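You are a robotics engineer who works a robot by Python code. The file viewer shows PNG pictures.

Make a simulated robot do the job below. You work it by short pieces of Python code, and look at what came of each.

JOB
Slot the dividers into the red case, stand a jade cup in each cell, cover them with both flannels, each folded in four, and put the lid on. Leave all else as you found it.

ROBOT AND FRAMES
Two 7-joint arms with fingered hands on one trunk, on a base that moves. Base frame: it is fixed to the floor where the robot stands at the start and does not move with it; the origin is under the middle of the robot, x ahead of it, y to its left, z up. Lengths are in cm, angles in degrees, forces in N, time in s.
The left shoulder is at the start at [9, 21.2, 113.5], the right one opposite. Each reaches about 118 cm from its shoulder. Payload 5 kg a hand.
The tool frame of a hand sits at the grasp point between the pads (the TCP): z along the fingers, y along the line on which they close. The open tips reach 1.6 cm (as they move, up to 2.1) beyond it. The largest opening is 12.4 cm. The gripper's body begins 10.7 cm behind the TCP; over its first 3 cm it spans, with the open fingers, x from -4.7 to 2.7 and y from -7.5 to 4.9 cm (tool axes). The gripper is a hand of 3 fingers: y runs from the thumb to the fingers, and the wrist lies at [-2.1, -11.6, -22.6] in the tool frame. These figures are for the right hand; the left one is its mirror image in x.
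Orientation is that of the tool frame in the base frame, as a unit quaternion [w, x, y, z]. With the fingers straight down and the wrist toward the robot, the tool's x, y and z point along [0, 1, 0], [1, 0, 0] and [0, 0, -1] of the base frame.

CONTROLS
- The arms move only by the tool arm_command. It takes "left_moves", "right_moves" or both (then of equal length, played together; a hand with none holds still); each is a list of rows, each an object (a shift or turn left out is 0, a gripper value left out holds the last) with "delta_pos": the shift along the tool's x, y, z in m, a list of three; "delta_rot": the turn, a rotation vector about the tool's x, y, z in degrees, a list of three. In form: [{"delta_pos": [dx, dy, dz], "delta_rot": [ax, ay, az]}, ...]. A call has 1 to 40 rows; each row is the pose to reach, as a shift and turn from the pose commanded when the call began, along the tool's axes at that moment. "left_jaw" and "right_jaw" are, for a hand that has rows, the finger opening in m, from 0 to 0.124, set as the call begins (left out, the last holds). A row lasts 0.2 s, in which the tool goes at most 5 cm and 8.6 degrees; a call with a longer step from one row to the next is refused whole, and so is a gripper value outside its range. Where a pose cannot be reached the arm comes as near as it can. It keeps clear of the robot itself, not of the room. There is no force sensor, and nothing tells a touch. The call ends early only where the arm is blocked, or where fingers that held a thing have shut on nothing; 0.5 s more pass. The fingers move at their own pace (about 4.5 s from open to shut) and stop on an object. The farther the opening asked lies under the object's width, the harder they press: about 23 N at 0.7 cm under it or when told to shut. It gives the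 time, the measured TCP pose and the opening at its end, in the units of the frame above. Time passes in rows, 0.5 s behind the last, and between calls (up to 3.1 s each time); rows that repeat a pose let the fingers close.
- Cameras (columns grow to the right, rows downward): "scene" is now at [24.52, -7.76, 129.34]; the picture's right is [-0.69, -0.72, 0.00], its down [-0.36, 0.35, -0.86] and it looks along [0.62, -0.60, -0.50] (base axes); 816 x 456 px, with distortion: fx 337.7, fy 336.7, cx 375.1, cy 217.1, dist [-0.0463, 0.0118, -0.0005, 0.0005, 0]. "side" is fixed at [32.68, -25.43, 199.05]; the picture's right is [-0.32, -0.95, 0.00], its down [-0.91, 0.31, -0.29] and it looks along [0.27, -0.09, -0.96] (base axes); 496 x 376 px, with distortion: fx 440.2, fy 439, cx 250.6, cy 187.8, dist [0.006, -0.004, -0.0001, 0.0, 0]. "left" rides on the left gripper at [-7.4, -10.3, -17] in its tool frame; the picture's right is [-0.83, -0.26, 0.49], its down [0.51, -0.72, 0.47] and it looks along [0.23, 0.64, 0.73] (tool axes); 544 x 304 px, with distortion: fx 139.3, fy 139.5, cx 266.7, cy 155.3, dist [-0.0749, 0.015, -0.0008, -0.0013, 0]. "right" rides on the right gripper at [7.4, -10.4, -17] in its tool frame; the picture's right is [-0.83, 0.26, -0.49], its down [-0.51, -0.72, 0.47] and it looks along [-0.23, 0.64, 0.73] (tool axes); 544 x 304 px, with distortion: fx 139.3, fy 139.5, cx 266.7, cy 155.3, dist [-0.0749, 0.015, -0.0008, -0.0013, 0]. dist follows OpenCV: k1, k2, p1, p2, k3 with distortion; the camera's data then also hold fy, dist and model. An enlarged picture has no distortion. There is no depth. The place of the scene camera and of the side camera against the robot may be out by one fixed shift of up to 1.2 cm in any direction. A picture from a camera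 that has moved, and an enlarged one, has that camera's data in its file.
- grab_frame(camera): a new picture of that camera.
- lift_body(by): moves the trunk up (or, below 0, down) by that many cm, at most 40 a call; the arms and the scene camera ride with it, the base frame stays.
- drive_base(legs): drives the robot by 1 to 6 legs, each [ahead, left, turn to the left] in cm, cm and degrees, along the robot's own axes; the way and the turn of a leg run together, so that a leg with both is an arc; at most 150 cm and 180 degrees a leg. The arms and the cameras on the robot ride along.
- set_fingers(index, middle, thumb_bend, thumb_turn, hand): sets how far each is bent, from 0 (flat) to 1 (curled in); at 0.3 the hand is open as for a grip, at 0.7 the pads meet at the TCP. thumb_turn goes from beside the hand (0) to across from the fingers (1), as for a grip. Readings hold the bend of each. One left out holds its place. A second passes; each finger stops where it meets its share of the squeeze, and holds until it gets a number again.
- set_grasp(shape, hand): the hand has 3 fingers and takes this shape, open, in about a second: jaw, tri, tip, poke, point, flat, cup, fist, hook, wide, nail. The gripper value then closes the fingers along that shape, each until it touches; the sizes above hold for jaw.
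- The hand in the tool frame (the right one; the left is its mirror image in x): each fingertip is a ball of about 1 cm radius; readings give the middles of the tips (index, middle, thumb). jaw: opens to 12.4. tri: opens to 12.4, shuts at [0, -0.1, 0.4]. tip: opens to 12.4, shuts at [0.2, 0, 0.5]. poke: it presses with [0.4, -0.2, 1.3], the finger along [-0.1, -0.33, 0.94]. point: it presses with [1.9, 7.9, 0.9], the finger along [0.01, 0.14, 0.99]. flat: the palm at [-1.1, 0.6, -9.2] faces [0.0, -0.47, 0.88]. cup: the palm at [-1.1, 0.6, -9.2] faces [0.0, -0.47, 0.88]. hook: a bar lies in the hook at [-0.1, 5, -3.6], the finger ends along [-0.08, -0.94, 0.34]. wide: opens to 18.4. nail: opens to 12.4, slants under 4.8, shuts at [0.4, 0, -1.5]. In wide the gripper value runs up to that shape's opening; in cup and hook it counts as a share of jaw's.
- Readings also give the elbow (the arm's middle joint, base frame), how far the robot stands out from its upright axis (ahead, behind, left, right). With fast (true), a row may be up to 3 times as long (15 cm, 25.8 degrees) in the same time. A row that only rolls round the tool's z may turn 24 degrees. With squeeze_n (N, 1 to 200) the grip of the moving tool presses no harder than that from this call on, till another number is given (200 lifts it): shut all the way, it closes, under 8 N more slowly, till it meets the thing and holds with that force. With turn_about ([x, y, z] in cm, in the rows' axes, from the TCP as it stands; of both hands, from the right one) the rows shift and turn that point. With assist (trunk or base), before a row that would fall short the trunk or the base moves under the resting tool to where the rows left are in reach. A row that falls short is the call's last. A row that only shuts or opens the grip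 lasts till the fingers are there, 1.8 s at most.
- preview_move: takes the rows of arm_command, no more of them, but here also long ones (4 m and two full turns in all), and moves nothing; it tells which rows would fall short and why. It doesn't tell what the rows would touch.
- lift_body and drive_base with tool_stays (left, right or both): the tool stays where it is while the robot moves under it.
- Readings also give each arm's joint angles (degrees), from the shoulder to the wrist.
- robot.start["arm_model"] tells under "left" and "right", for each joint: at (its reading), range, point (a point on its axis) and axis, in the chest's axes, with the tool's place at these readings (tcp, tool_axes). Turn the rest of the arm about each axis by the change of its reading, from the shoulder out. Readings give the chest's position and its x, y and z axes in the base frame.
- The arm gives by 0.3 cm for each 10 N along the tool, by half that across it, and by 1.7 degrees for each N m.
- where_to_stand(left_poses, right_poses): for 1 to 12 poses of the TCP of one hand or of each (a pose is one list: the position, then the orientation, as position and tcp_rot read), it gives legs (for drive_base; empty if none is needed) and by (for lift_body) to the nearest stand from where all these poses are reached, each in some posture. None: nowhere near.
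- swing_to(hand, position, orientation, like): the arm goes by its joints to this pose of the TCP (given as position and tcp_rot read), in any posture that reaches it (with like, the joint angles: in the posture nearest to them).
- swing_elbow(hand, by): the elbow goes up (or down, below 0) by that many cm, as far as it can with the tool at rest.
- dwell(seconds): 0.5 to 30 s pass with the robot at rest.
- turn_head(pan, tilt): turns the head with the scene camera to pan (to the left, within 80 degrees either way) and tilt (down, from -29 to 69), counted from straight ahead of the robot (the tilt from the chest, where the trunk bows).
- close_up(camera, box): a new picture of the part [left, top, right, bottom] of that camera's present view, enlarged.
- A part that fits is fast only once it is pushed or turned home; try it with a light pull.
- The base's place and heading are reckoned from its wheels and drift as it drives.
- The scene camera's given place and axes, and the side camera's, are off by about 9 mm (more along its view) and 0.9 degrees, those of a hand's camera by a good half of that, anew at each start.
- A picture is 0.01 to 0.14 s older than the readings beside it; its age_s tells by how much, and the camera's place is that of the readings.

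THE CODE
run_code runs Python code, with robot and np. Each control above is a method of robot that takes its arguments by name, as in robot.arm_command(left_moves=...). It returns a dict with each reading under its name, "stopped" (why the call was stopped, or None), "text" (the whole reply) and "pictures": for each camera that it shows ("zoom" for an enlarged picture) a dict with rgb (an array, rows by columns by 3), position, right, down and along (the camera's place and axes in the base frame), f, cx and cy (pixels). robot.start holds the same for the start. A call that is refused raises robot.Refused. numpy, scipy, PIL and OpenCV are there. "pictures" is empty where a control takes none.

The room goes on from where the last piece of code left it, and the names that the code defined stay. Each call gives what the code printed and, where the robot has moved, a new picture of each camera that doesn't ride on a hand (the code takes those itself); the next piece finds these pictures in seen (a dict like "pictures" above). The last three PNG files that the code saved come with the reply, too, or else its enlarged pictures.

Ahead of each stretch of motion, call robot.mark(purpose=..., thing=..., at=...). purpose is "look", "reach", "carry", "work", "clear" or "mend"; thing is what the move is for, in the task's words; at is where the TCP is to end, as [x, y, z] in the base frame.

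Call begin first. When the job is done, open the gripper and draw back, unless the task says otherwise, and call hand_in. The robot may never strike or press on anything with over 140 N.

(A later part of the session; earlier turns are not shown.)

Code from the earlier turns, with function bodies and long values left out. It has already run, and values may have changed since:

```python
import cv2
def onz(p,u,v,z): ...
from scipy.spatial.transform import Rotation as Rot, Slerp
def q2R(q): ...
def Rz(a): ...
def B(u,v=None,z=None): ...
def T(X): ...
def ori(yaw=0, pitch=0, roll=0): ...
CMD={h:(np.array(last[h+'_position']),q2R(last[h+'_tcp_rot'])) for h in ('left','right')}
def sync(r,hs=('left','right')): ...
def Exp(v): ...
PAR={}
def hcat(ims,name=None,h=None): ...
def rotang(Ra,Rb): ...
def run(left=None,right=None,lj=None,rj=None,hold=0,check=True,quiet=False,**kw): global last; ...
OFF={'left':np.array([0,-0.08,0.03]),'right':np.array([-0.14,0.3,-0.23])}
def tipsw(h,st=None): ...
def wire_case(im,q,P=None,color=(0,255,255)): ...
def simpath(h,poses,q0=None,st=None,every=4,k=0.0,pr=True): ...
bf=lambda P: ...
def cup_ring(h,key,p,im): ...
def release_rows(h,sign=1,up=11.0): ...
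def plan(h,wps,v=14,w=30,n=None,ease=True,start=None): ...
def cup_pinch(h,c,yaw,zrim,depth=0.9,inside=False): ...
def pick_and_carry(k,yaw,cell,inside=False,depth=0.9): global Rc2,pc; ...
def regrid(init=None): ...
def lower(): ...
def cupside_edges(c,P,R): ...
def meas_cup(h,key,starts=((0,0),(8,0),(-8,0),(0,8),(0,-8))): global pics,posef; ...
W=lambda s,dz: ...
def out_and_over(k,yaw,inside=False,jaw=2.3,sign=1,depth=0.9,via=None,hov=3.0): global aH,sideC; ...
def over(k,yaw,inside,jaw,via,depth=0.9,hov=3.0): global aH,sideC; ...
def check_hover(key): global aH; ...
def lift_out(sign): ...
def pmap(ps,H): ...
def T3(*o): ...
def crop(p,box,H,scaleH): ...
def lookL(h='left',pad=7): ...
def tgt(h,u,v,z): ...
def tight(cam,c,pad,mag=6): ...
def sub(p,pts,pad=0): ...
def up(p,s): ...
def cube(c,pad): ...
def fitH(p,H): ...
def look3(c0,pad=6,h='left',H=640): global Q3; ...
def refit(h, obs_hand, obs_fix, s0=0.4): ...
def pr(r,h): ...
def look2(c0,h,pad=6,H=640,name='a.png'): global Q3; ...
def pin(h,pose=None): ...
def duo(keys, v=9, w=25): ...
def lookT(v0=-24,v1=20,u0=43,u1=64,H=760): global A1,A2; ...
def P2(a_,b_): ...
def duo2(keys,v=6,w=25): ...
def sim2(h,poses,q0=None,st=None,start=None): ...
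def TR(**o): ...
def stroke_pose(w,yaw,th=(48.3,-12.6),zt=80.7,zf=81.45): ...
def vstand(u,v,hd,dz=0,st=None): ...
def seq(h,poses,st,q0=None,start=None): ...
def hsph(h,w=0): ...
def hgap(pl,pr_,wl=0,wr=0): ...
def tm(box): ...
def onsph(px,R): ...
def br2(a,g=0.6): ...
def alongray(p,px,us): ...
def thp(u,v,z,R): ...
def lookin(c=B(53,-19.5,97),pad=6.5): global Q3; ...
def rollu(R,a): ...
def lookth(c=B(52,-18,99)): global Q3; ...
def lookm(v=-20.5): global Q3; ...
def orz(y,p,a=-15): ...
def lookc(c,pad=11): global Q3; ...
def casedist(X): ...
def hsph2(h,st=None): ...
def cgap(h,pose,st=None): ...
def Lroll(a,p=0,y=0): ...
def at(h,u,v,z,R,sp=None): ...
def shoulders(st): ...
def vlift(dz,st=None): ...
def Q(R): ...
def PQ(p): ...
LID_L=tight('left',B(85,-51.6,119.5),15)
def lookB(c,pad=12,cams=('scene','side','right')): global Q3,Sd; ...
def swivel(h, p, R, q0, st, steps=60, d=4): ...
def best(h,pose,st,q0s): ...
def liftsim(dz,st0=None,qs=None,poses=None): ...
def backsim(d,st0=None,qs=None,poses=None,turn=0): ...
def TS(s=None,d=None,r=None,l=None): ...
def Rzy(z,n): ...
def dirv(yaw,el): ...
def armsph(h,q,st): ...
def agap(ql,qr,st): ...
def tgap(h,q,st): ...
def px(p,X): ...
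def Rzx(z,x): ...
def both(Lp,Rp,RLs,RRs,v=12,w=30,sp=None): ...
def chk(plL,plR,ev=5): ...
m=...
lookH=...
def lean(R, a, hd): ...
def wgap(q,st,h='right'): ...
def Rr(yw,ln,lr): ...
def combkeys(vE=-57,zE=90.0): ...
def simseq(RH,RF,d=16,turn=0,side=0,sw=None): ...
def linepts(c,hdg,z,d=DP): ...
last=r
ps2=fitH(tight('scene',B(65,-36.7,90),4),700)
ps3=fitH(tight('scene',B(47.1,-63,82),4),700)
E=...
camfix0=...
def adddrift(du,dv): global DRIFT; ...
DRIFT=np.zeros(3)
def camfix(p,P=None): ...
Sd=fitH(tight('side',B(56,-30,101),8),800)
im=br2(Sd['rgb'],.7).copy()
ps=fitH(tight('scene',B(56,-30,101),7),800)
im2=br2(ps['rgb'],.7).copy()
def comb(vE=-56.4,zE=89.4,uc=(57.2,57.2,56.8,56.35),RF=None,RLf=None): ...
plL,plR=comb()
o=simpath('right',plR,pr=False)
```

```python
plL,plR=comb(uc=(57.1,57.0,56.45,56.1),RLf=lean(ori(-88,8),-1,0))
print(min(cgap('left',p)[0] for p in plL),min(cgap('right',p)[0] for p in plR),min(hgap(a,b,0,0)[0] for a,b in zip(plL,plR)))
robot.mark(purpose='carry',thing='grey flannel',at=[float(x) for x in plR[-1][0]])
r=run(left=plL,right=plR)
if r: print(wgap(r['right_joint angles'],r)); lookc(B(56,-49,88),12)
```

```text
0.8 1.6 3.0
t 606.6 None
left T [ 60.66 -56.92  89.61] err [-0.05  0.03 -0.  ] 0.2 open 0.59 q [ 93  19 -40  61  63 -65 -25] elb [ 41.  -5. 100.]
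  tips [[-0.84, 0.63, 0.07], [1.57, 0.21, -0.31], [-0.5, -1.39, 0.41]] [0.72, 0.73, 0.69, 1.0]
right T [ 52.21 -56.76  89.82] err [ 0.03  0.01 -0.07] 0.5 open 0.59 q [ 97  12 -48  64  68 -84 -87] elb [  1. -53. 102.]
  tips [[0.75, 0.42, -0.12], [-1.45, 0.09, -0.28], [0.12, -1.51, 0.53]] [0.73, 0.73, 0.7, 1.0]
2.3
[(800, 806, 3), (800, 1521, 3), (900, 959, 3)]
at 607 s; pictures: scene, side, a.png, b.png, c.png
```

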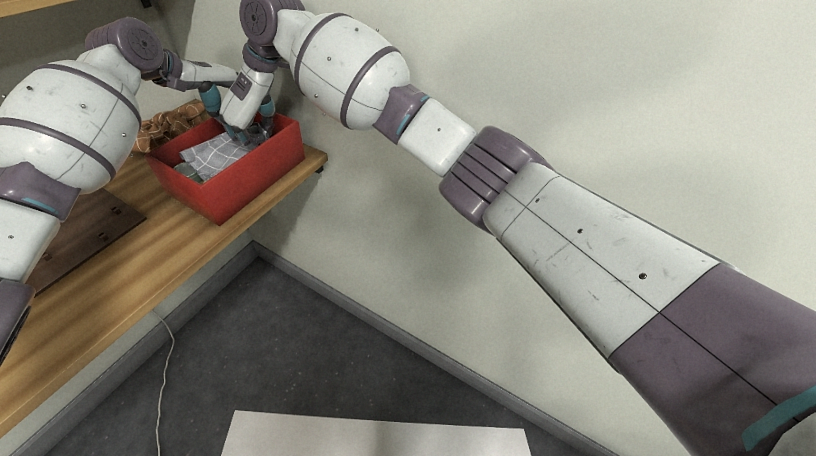

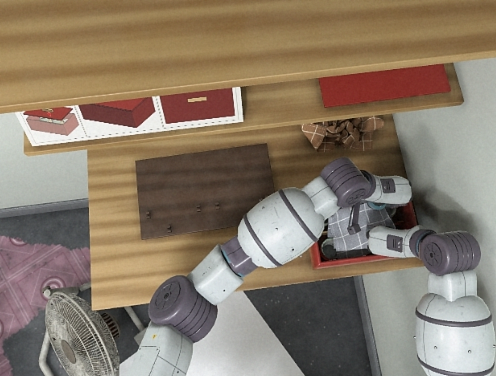

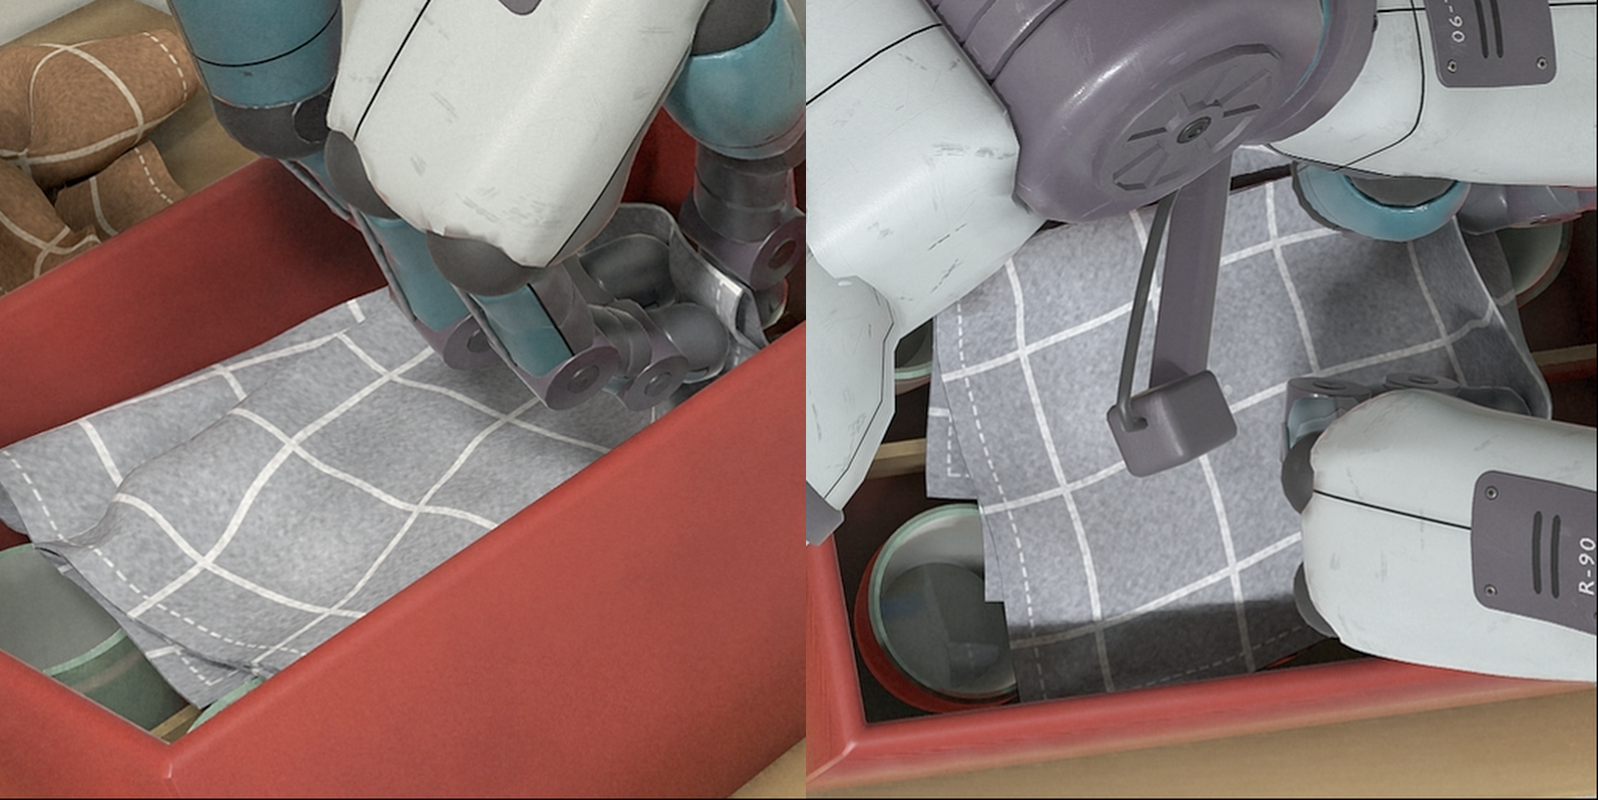

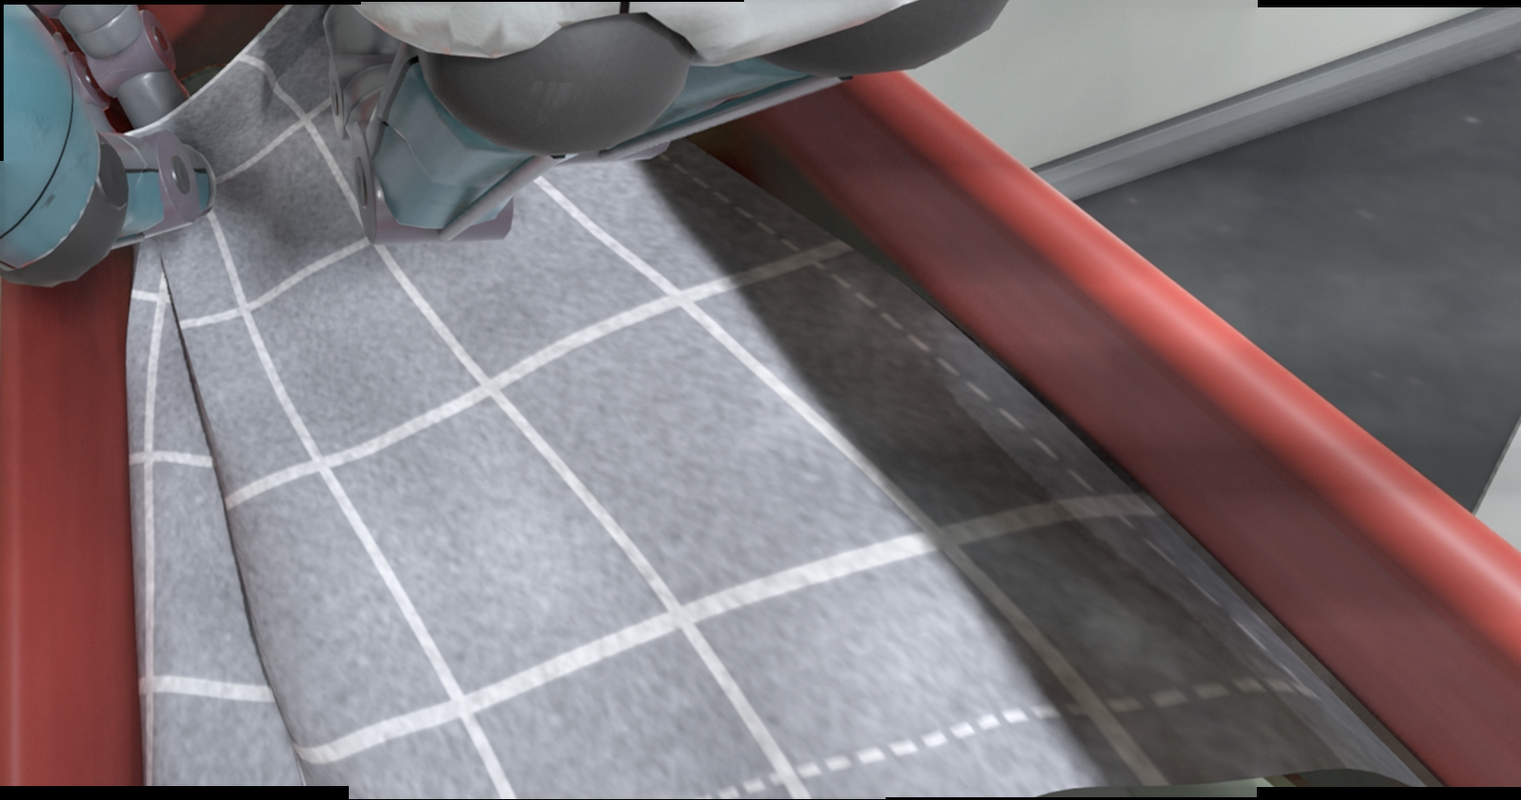

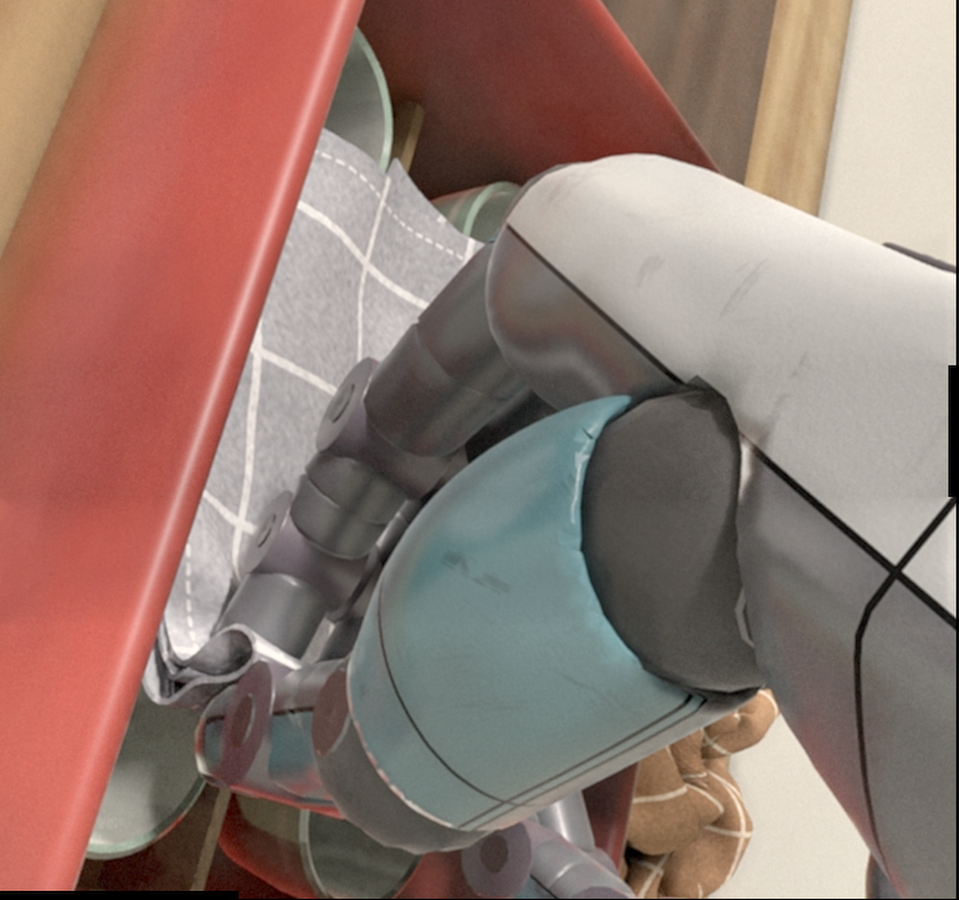

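```python
c=B(56,-42.5,87)
Q3=[fitH(tight('scene',c,8.5),1000),fitH(tight('left',c,7),800),None]; Sd=fitH(tight('side',c,9),1000)
hcat([br2(Q3[0]['rgb'],.7)],'a.png');hcat([br2(Sd['rgb'],.6)],'b.png');hcat([br2(Q3[1]['rgb'],.7)],'c.png'); print(Q3[1]['rgb'].shape)
```

```text
(800, 2513, 3)
at 607 s; pictures: a.png, b.png
```

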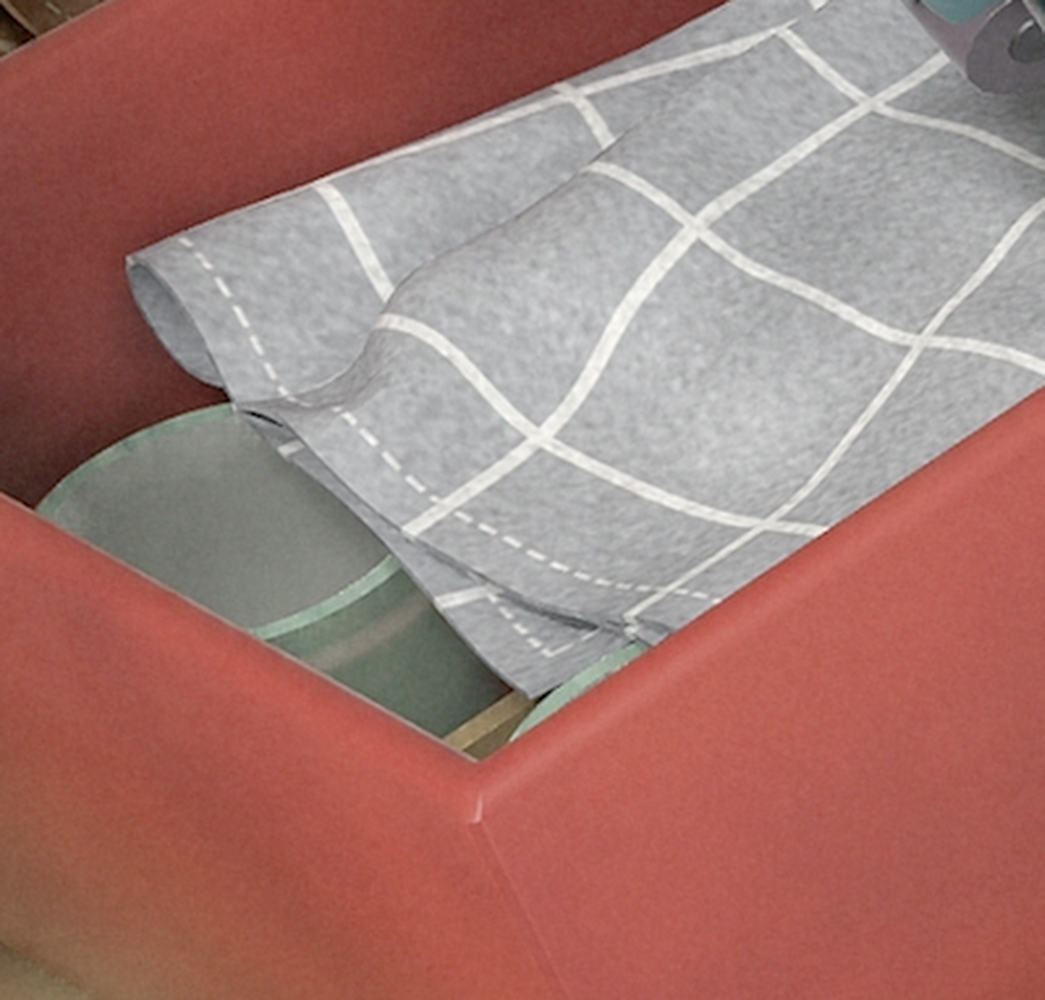

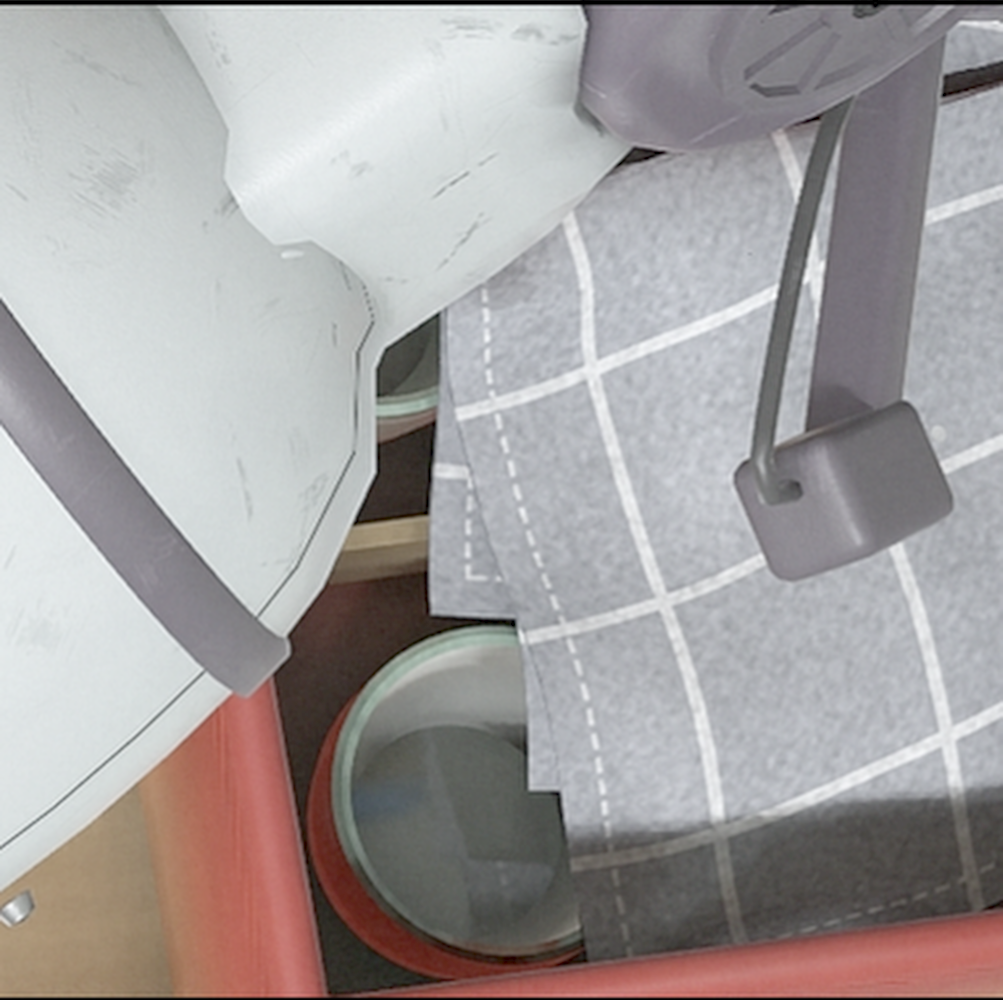

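```python
print('corner3',TS(s=(531,698),d=(429,614)),'its line',TS(s=(441,603),d=(435,470)))
print('L1 line3 end',TS(s=(405,529),d=(457,414)),'L1 line2 end',TS(s=(628,615),d=(522,637)))
print('L2 corner',T(onz(camfix(Sd),529,791,86.6)).round(1),'L1 line1 end',T(onz(camfix(Sd),573,864,86.9)).round(1))
print('top fold end',[alongray(camfix(Q3[0]),(238,408),[59.5,60.5,61.5])],'bottom fold end',alongray(camfix(Q3[0]),(128,260),[63,63.7,64.3]))
```

```text
corner3 (array([ 54.3, -41.1,  86.2]), [0.04, 0.04]) its line (array([ 56.7, -41.6,  86.4]), [0.05, 0.05])
L1 line3 end (array([ 57.4, -41.9,  87. ]), [0.03, 0.03]) L1 line2 end (array([ 53.6, -42.4,  87. ]), [0.07, 0.07])
L2 corner [ 51.2 -42.1  86.6] L1 line1 end [ 49.9 -42.5  86.9]
top fold end [[array([ 59.5, -41.6,  88.5]), array([ 60.5, -42. ,  87.8]), array([ 61.5, -42.4,  87.1])]] bottom fold end [array([ 63. , -42.6,  88.8]), array([ 63.7, -42.9,  88.4]), array([ 64.3, -43.2,  88. ])]
at 607 s; pictures: none, as the robot has not moved
```

```python
hd2=-10
ks=[linepts((56.0,-52),0,97),linepts((55.3,-45),0,105.5),linepts((53.5,-33),-2,108),linepts((52,-12),-7,104),linepts((51.3,4),hd2,100),linepts((51.3,5.6),hd2,98)]
RLs=[lean(ori(-88,6),0,0),lean(ori(-88,4),0,0),lean(ori(-90,3),1,0),lean(ori(-95,2),2,0),lean(ori(hd2-90,1),3,hd2),lean(ori(hd2-90,1),3,hd2)]
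RRs=[Rr(80,18,-20),Rr(80,12,-20),Rr(80,6,-18),Rr(80,2,-13),lean(ori(hd2+90,1),-9,hd2),lean(ori(hd2+90,1),-9,hd2)]
plL,plR=both([k[0] for k in ks],[k[1] for k in ks],RLs,RRs,sp=[9,11,13,15,11,5],w=25)
chk(plL,plR,6); o=simpath('right',plR,pr=False); print('wall',min(wgap(q,last) for q,_ in o),min(hgap(a,b,0,0)[0] for a,b in zip(plL,plR)))
```

```text
5 [ 61. -53.  96.] [ 96  22 -39  67  65 -73 -21] m 42 e 0.0 elb [ 43.  -2. 102.] wr [ 62. -39. 118.]
   11 [ 60. -45. 106.] [ 98  30 -37  78  69 -84 -16] m 31 e 0.0 elb [ 45.   3. 105.] wr [ 62. -32. 128.]
   17 [ 58. -30. 108.] [ 91  44 -29  94  79 -90 -14] m 25 e 0.0 elb [ 46.  16. 104.] wr [ 61. -17. 130.]
   23 [ 57. -13. 104.] [ 73  61 -17 105  94 -88 -23] m 27 e 0.0 elb [ 42.  32. 103.] wr [ 61.  -1. 126.]
   29 [ 56.   0. 101.] [ 40  77   7 107 108 -81 -38] m 34 e 0.0 elb [ 35.  45. 109.] wr [ 61.  12. 123.]
   35 [56.  4. 98.] [ 28  72  20 107 106 -86 -43] m 29 e 0.0 elb [ 33.  46. 105.] wr [ 61.  15. 120.]
   5 [ 52. -53.  97.] [ 99  11 -46  68  71 -89 -81] m 26 e 0.0 elb [  3. -53. 104.] wr [ 44. -57. 120.]
   11 [ 51. -45. 106.] [103   8 -43  73  77 -94 -72] m 21 e 0.0 elb [  5. -52. 107.] wr [ 43. -52. 129.]
   17 [ 49. -29. 108.] [100   2 -44  84  79 -95 -57] m 20 e 0.0 elb [  8. -48. 105.] wr [ 42. -39. 131.]
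   23 [ 48. -12. 105.] [ 96  -7 -50  89  75 -92 -43] m 16 e 0.0 elb [ 12. -41. 101.] wr [ 43. -23. 127.]
   29 [ 48.   2. 102.] [ 94 -17 -57  87  70 -89 -35] m 6 e 0.0 elb [ 15. -33. 100.] wr [ 44. -10. 124.]
   35 [47.  6. 99.] [ 92 -19 -60  86  68 -86 -34] m 4 e 0.0 elb [ 15. -31.  99.] wr [ 44.  -6. 121.]
n 36 dist [8.6, 8.6, 8.6, 8.6, 8.6, 8.6, 8.6, 8.6, 8.6, 8.6, 8.6, 8.6, 8.6, 8.6, 8.6, 8.6, 8.6, 8.6]
agap (3.0, (8, 10)) tab 7.2 7.6 case (1.6, 9, 3.3)
every row is in reach
left fingertips at the last pose, as now bent (base frame): [[54.4, -7.7, 98.1], [56.8, -8.2, 98.4], [55.5, -6.0, 97.7]]
right fingertips at the last pose, as now bent (base frame): [[47.1, -3.4, 98.6], [49.0, -4.4, 99.1], [47.1, -5.5, 98
wall 2.6 3.0
at 607 s; pictures: scene, side
```

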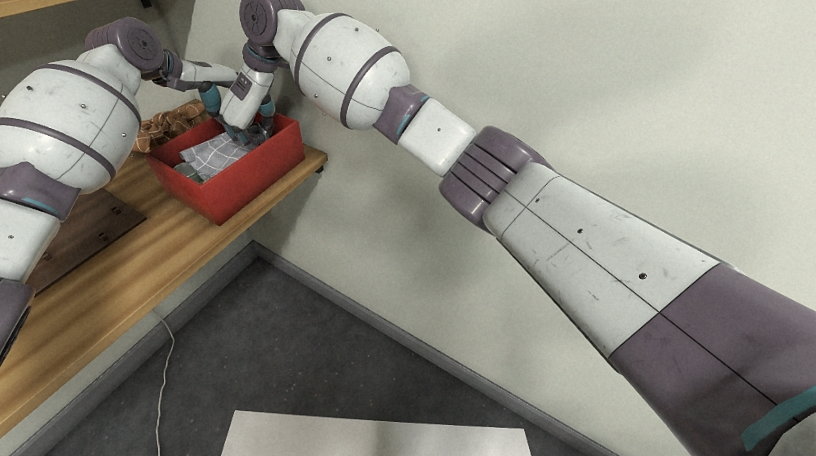

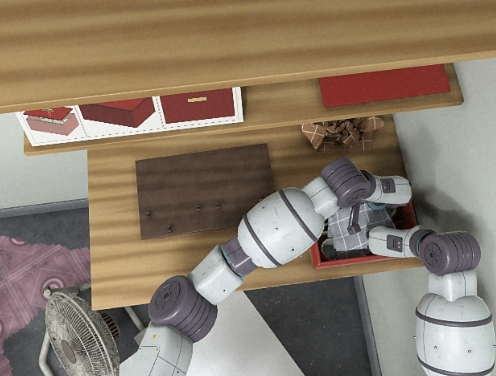

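```python
robot.mark(purpose='mend',thing='grey flannel',at=[float(x) for x in plR[-1][0]])
r=run(left=plL,right=plR,hold=2)
if r:
    for _ in range(8): robot.grab_frame(camera='side')
    c=B(51,5.5,90)
    Q3=[None,fitH(tight('left',c,10),700),fitH(tight('right',c,10),900)]
    hcat([br2(Q3[1]['rgb'],.8)],'b.png');hcat([br2(Q3[2]['rgb'],.7)],'c.png')
```

```text
t 614.4 None
left T [55.77  4.24 98.13] err [-0.01  0.03 -0.02] 0.2 open 0.57 q [ 27  73  21 107 106 -85 -43] elb [ 33.  46. 106.]
  tips [[-0.84, 0.63, 0.07], [1.57, 0.21, -0.31], [-0.5, -1.39, 0.41]] [0.72, 0.73, 0.69, 1.0]
right T [47.48  5.88 98.56] err [ 0.01 -0.05  0.01] 0.2 open 0.59 q [122 -11 -89  86 102 -53 -31] elb [ 16. -40. 120.]
  tips [[0.75, 0.42, -0.12], [-1.49, 0.12, -0.3], [0.12, -1.51, 0.53]] [0.73, 0.74, 0.7, 1.0]
at 615 s; pictures: scene, side, b.png, c.png
```

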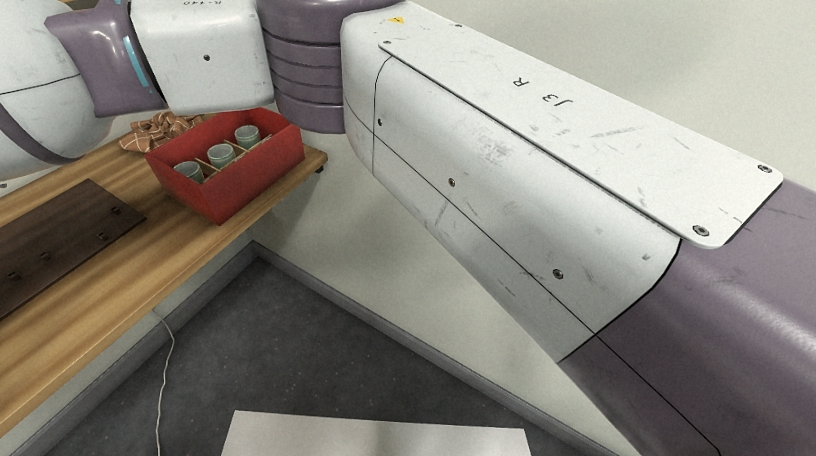

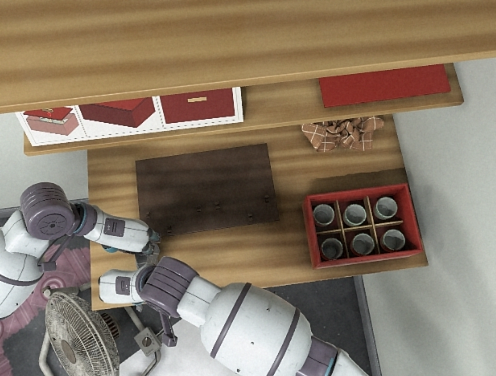

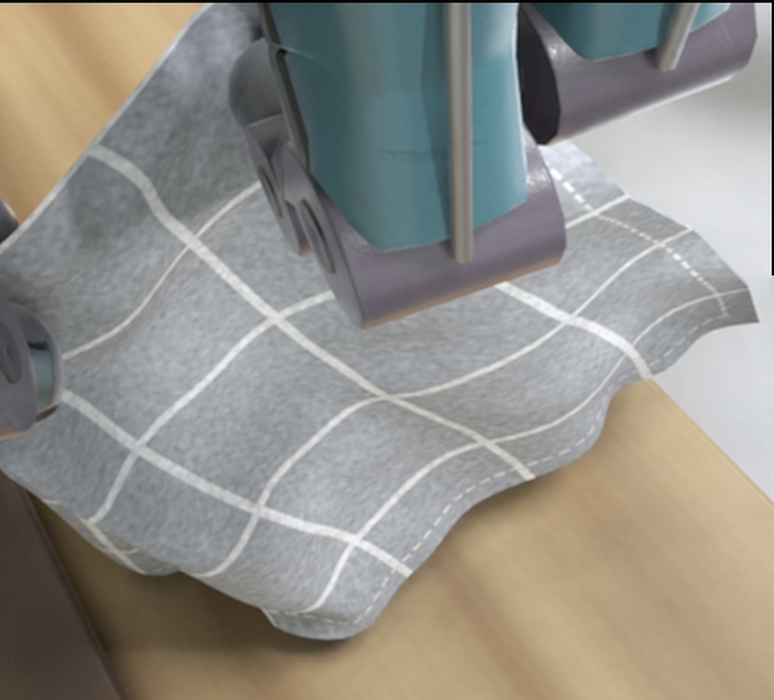

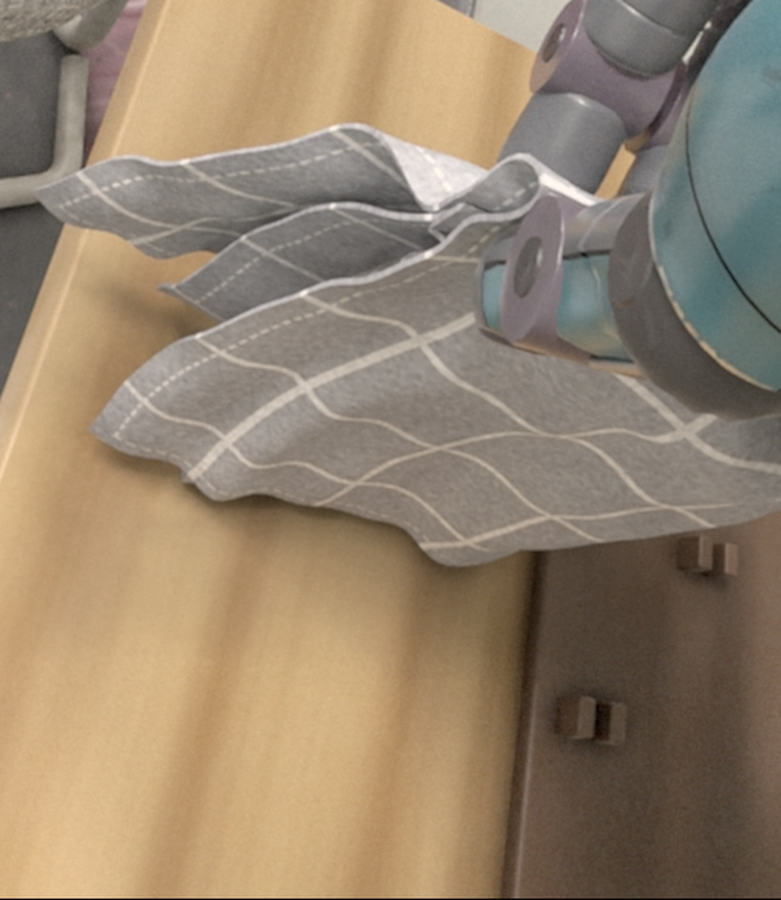

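```python
l,r_=pin('left'),pin('right')
plL,plR=both([l+[0,0,-7]],[r_+[0,0,-7]],[CMD['left'][1]],[CMD['right'][1]],v=5)
r=run(left=plL,right=plR)
def lookLR(c,pad=12,HL=700,HR=900):
    global Q3
    Q3=[None,fitH(tight('left',c,pad),HL),fitH(tight('right',c,pad),HR)]
    hcat([br2(Q3[1]['rgb'],.8)[:,:1900]],'b.png');hcat([br2(Q3[2]['rgb'],.7)[:,:1900]],'c.png')
if r: lookLR(B(50,5.5,84),11)
```

```text
t 617.5 None
left T [55.79  4.17 91.16] err [ 0.01 -0.04  0.01] 0.2 open 0.57 q [ 24  68  19 107 102 -82 -46] elb [ 31.  46. 102.]
  tips [[-0.84, 0.63, 0.07], [1.57, 0.21, -0.31], [-0.5, -1.39, 0.41]] [0.72, 0.73, 0.69, 1.0]
right T [47.51  5.9  91.59] err [ 0.05 -0.03  0.04] 0.2 open 0.59 q [118 -11 -93  85  99 -49 -32] elb [ 16. -40. 116.]
  tips [[0.75, 0.42, -0.12], [-1.49, 0.12, -0.3], [0.12, -1.51, 0.53]] [0.73, 0.74, 0.7, 1.0]
at 618 s; pictures: scene, side, b.png, c.png
```

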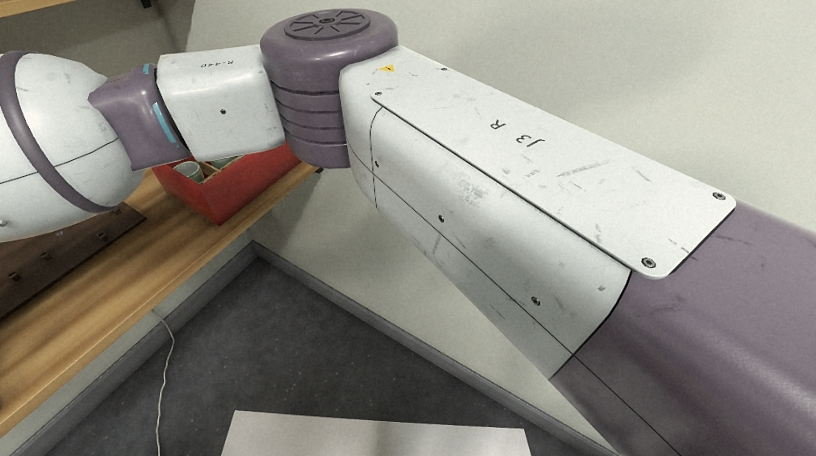

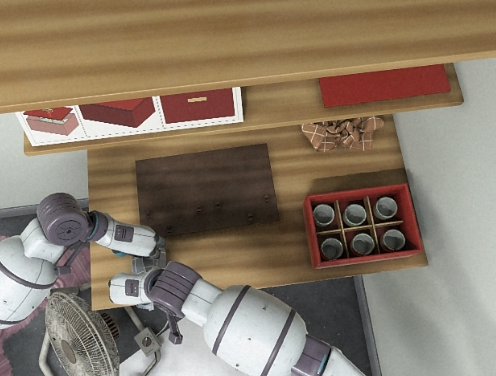

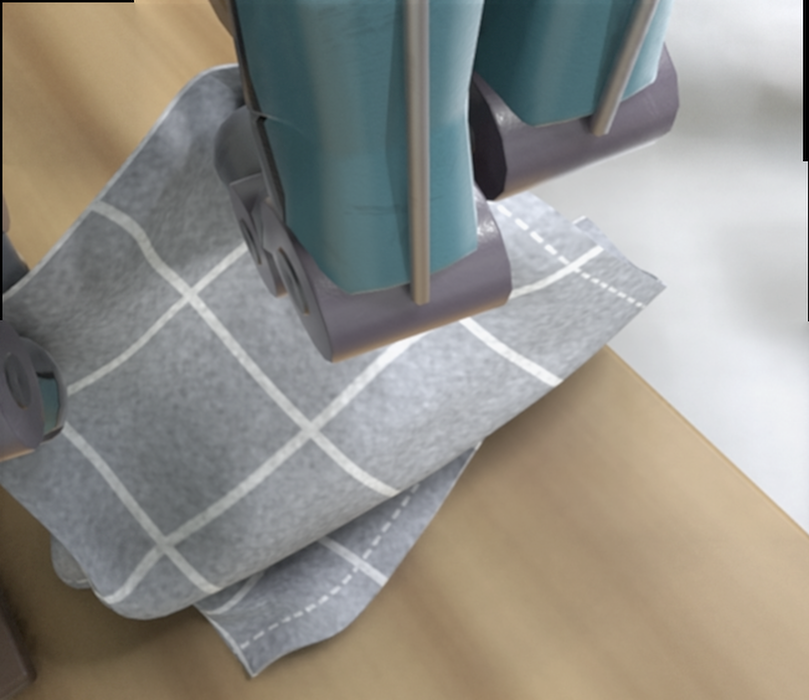

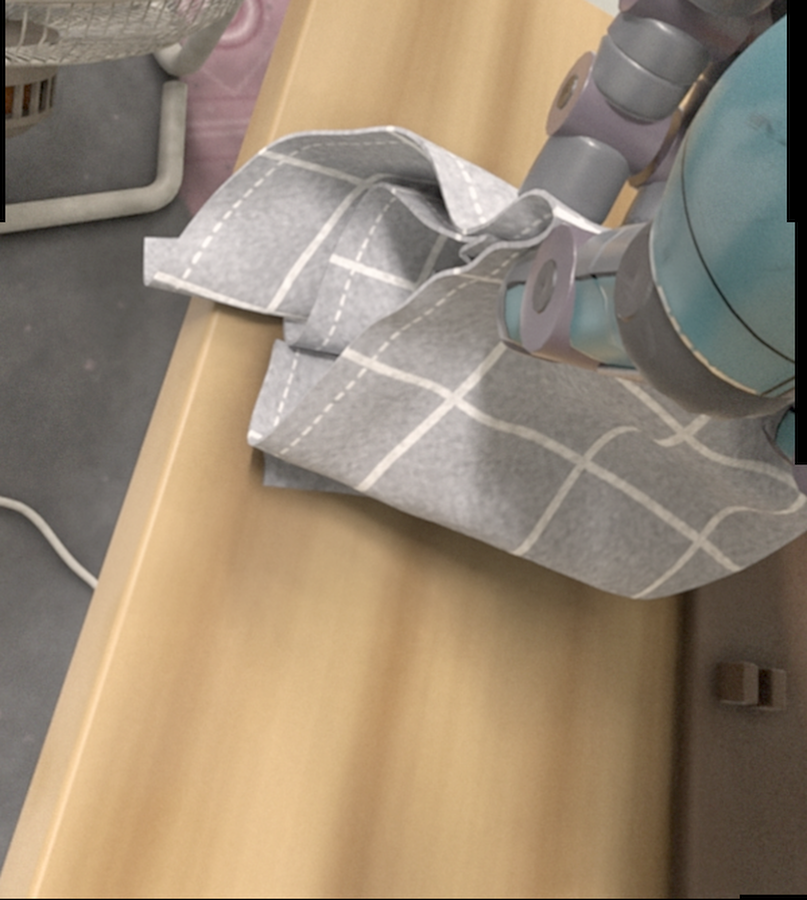

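```python
c0={h:CMD[h] for h in CMD}
r=robot.drive_base(legs=[[-10,0,33]],tool_stays='both'); last=r; print(r['stopped'],r['t'],r['robot x, y, heading'],[k for k in r if 'short' in k])
for h in ('left','right'): print(h,T(np.array(r[h+'_position'])-c0[h][0]),rotang(c0[h][1],q2R(r[h+'_tcp_rot'])),np.round(r[h+'_joint angles']),T(r[h+'_elbow']).round())
sync(r); print(pin('left'),pin('right'),shoulders(last))
def driftpics():
    global DP3
    DP3=[fitH(tight('scene',B(*c),4),640) for c in ((47.1,-36.7,90),(65,-36.7,90),(47.1,-36.7,81))]; ims=[]
    for p in DP3:
        im=br2(p['rgb'],.7).copy(); wire_case(im,camfix(p)); im=im[:,:640]; ims.append(np.pad(im,((0,0),(0,640-im.shape[1]),(0,0))))
    hcat(ims,'a.png'); print(px(DP3[0],B(47.88,-37.445,90.98)),px(DP3[1],B(64.28,-37.445,90.98)),px(DP3[2],B(47.09,-36.655,80.4)))
driftpics()
```

```text
None 623.5 [-26.29, 11.89, -20.2] []
left [ 0.32 -0.09 -0.03] 0.1950774693144272 [ 91.  22. -38.  70.  84. -96. -56.] [25. 37. 99.]
right [ 0.32 -0.09  0.06] 0.20200579223643217 [120.  28. -94.  94.  98. -48. -30.] [ 18. -41. 118.]
[55.87  4.76 90.97] [47.37  6.26 91.06] (array([-17.1,  26.2, 118.8]), array([-23. , -15.7, 118.8]))
[318. 202.] [366. 270.] [305. 386.]
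at 624 s; pictures: scene, side, a.png
```

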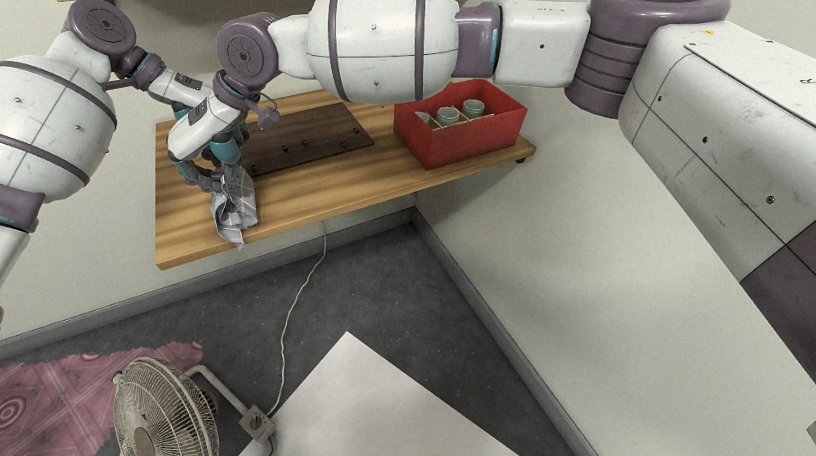

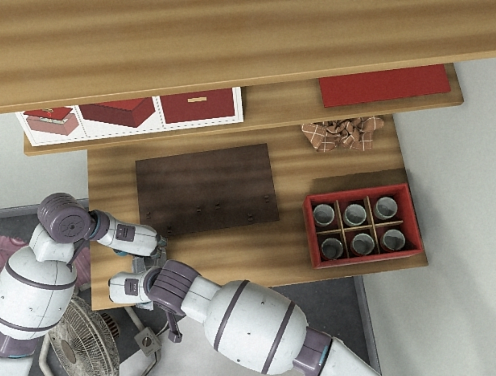

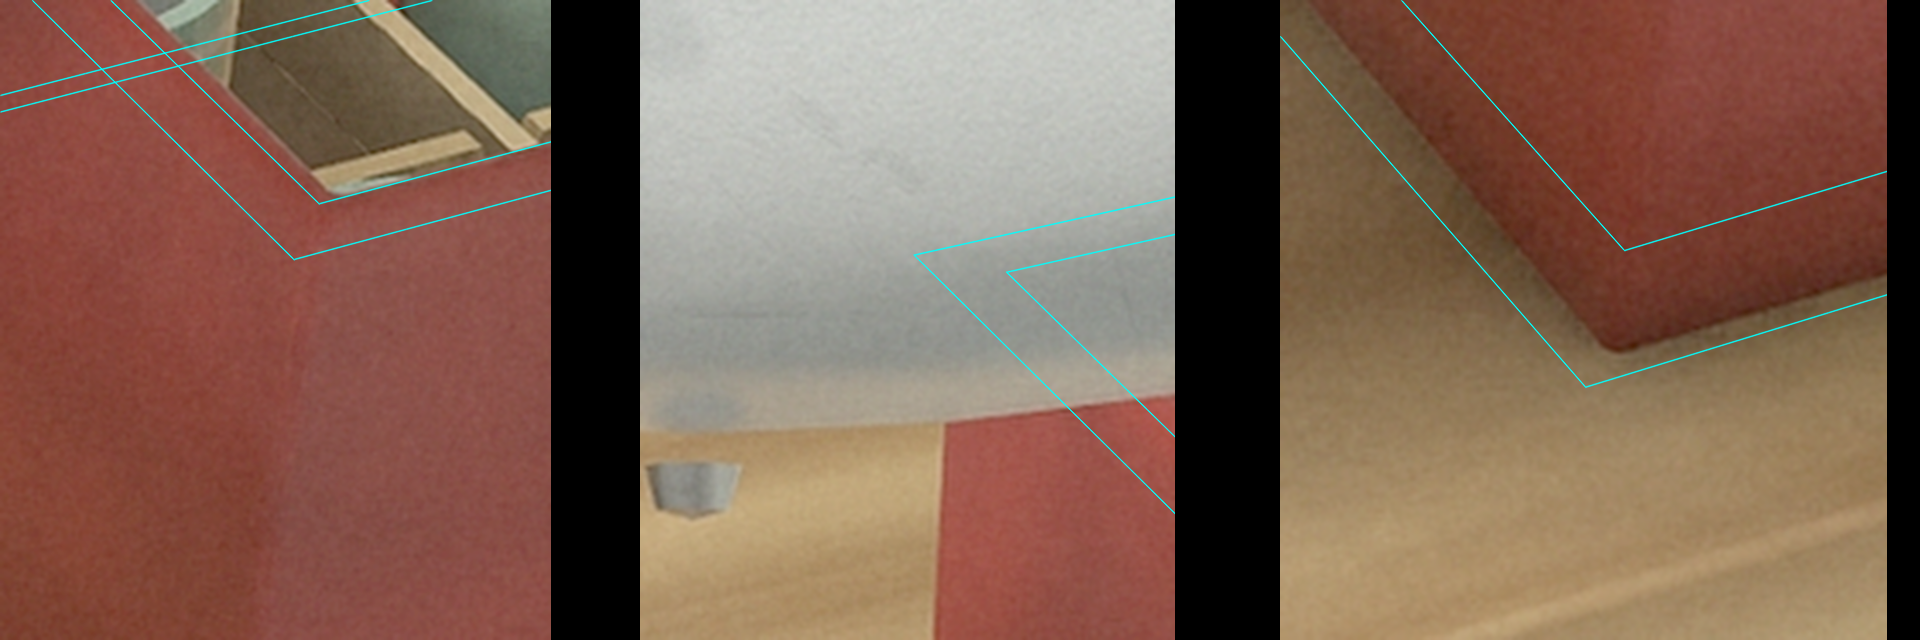

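```python
import time
a=T(onz(camfix(DP3[0]),333,195,90.98)); b=T(onz(camfix(DP3[2]),333,356,80.4)); print(a,b)
e=((a[:2]-[47.88,-37.445])+(b[:2]-[47.09,-36.655]))/2; print(e)
adddrift(-e[0],-e[1])
print(pin('left'),pin('right'))
ims=[robot.grab_frame(camera=c)['pictures'][c]['rgb'] for c in ('scene','side')]
hcat(ims,'c.png',h=600)
lookH(B(50,5,88),20)
```

```text
[ 47.94 -37.66  90.98] [ 47.37 -37.14  80.4 ]
[ 0.17 -0.35]
drift [0.18 0.65 0.  ]
[55.7   5.12 90.97] [47.2   6.61 91.06]
at 624 s; pictures: c.png, a.png, b.png
```

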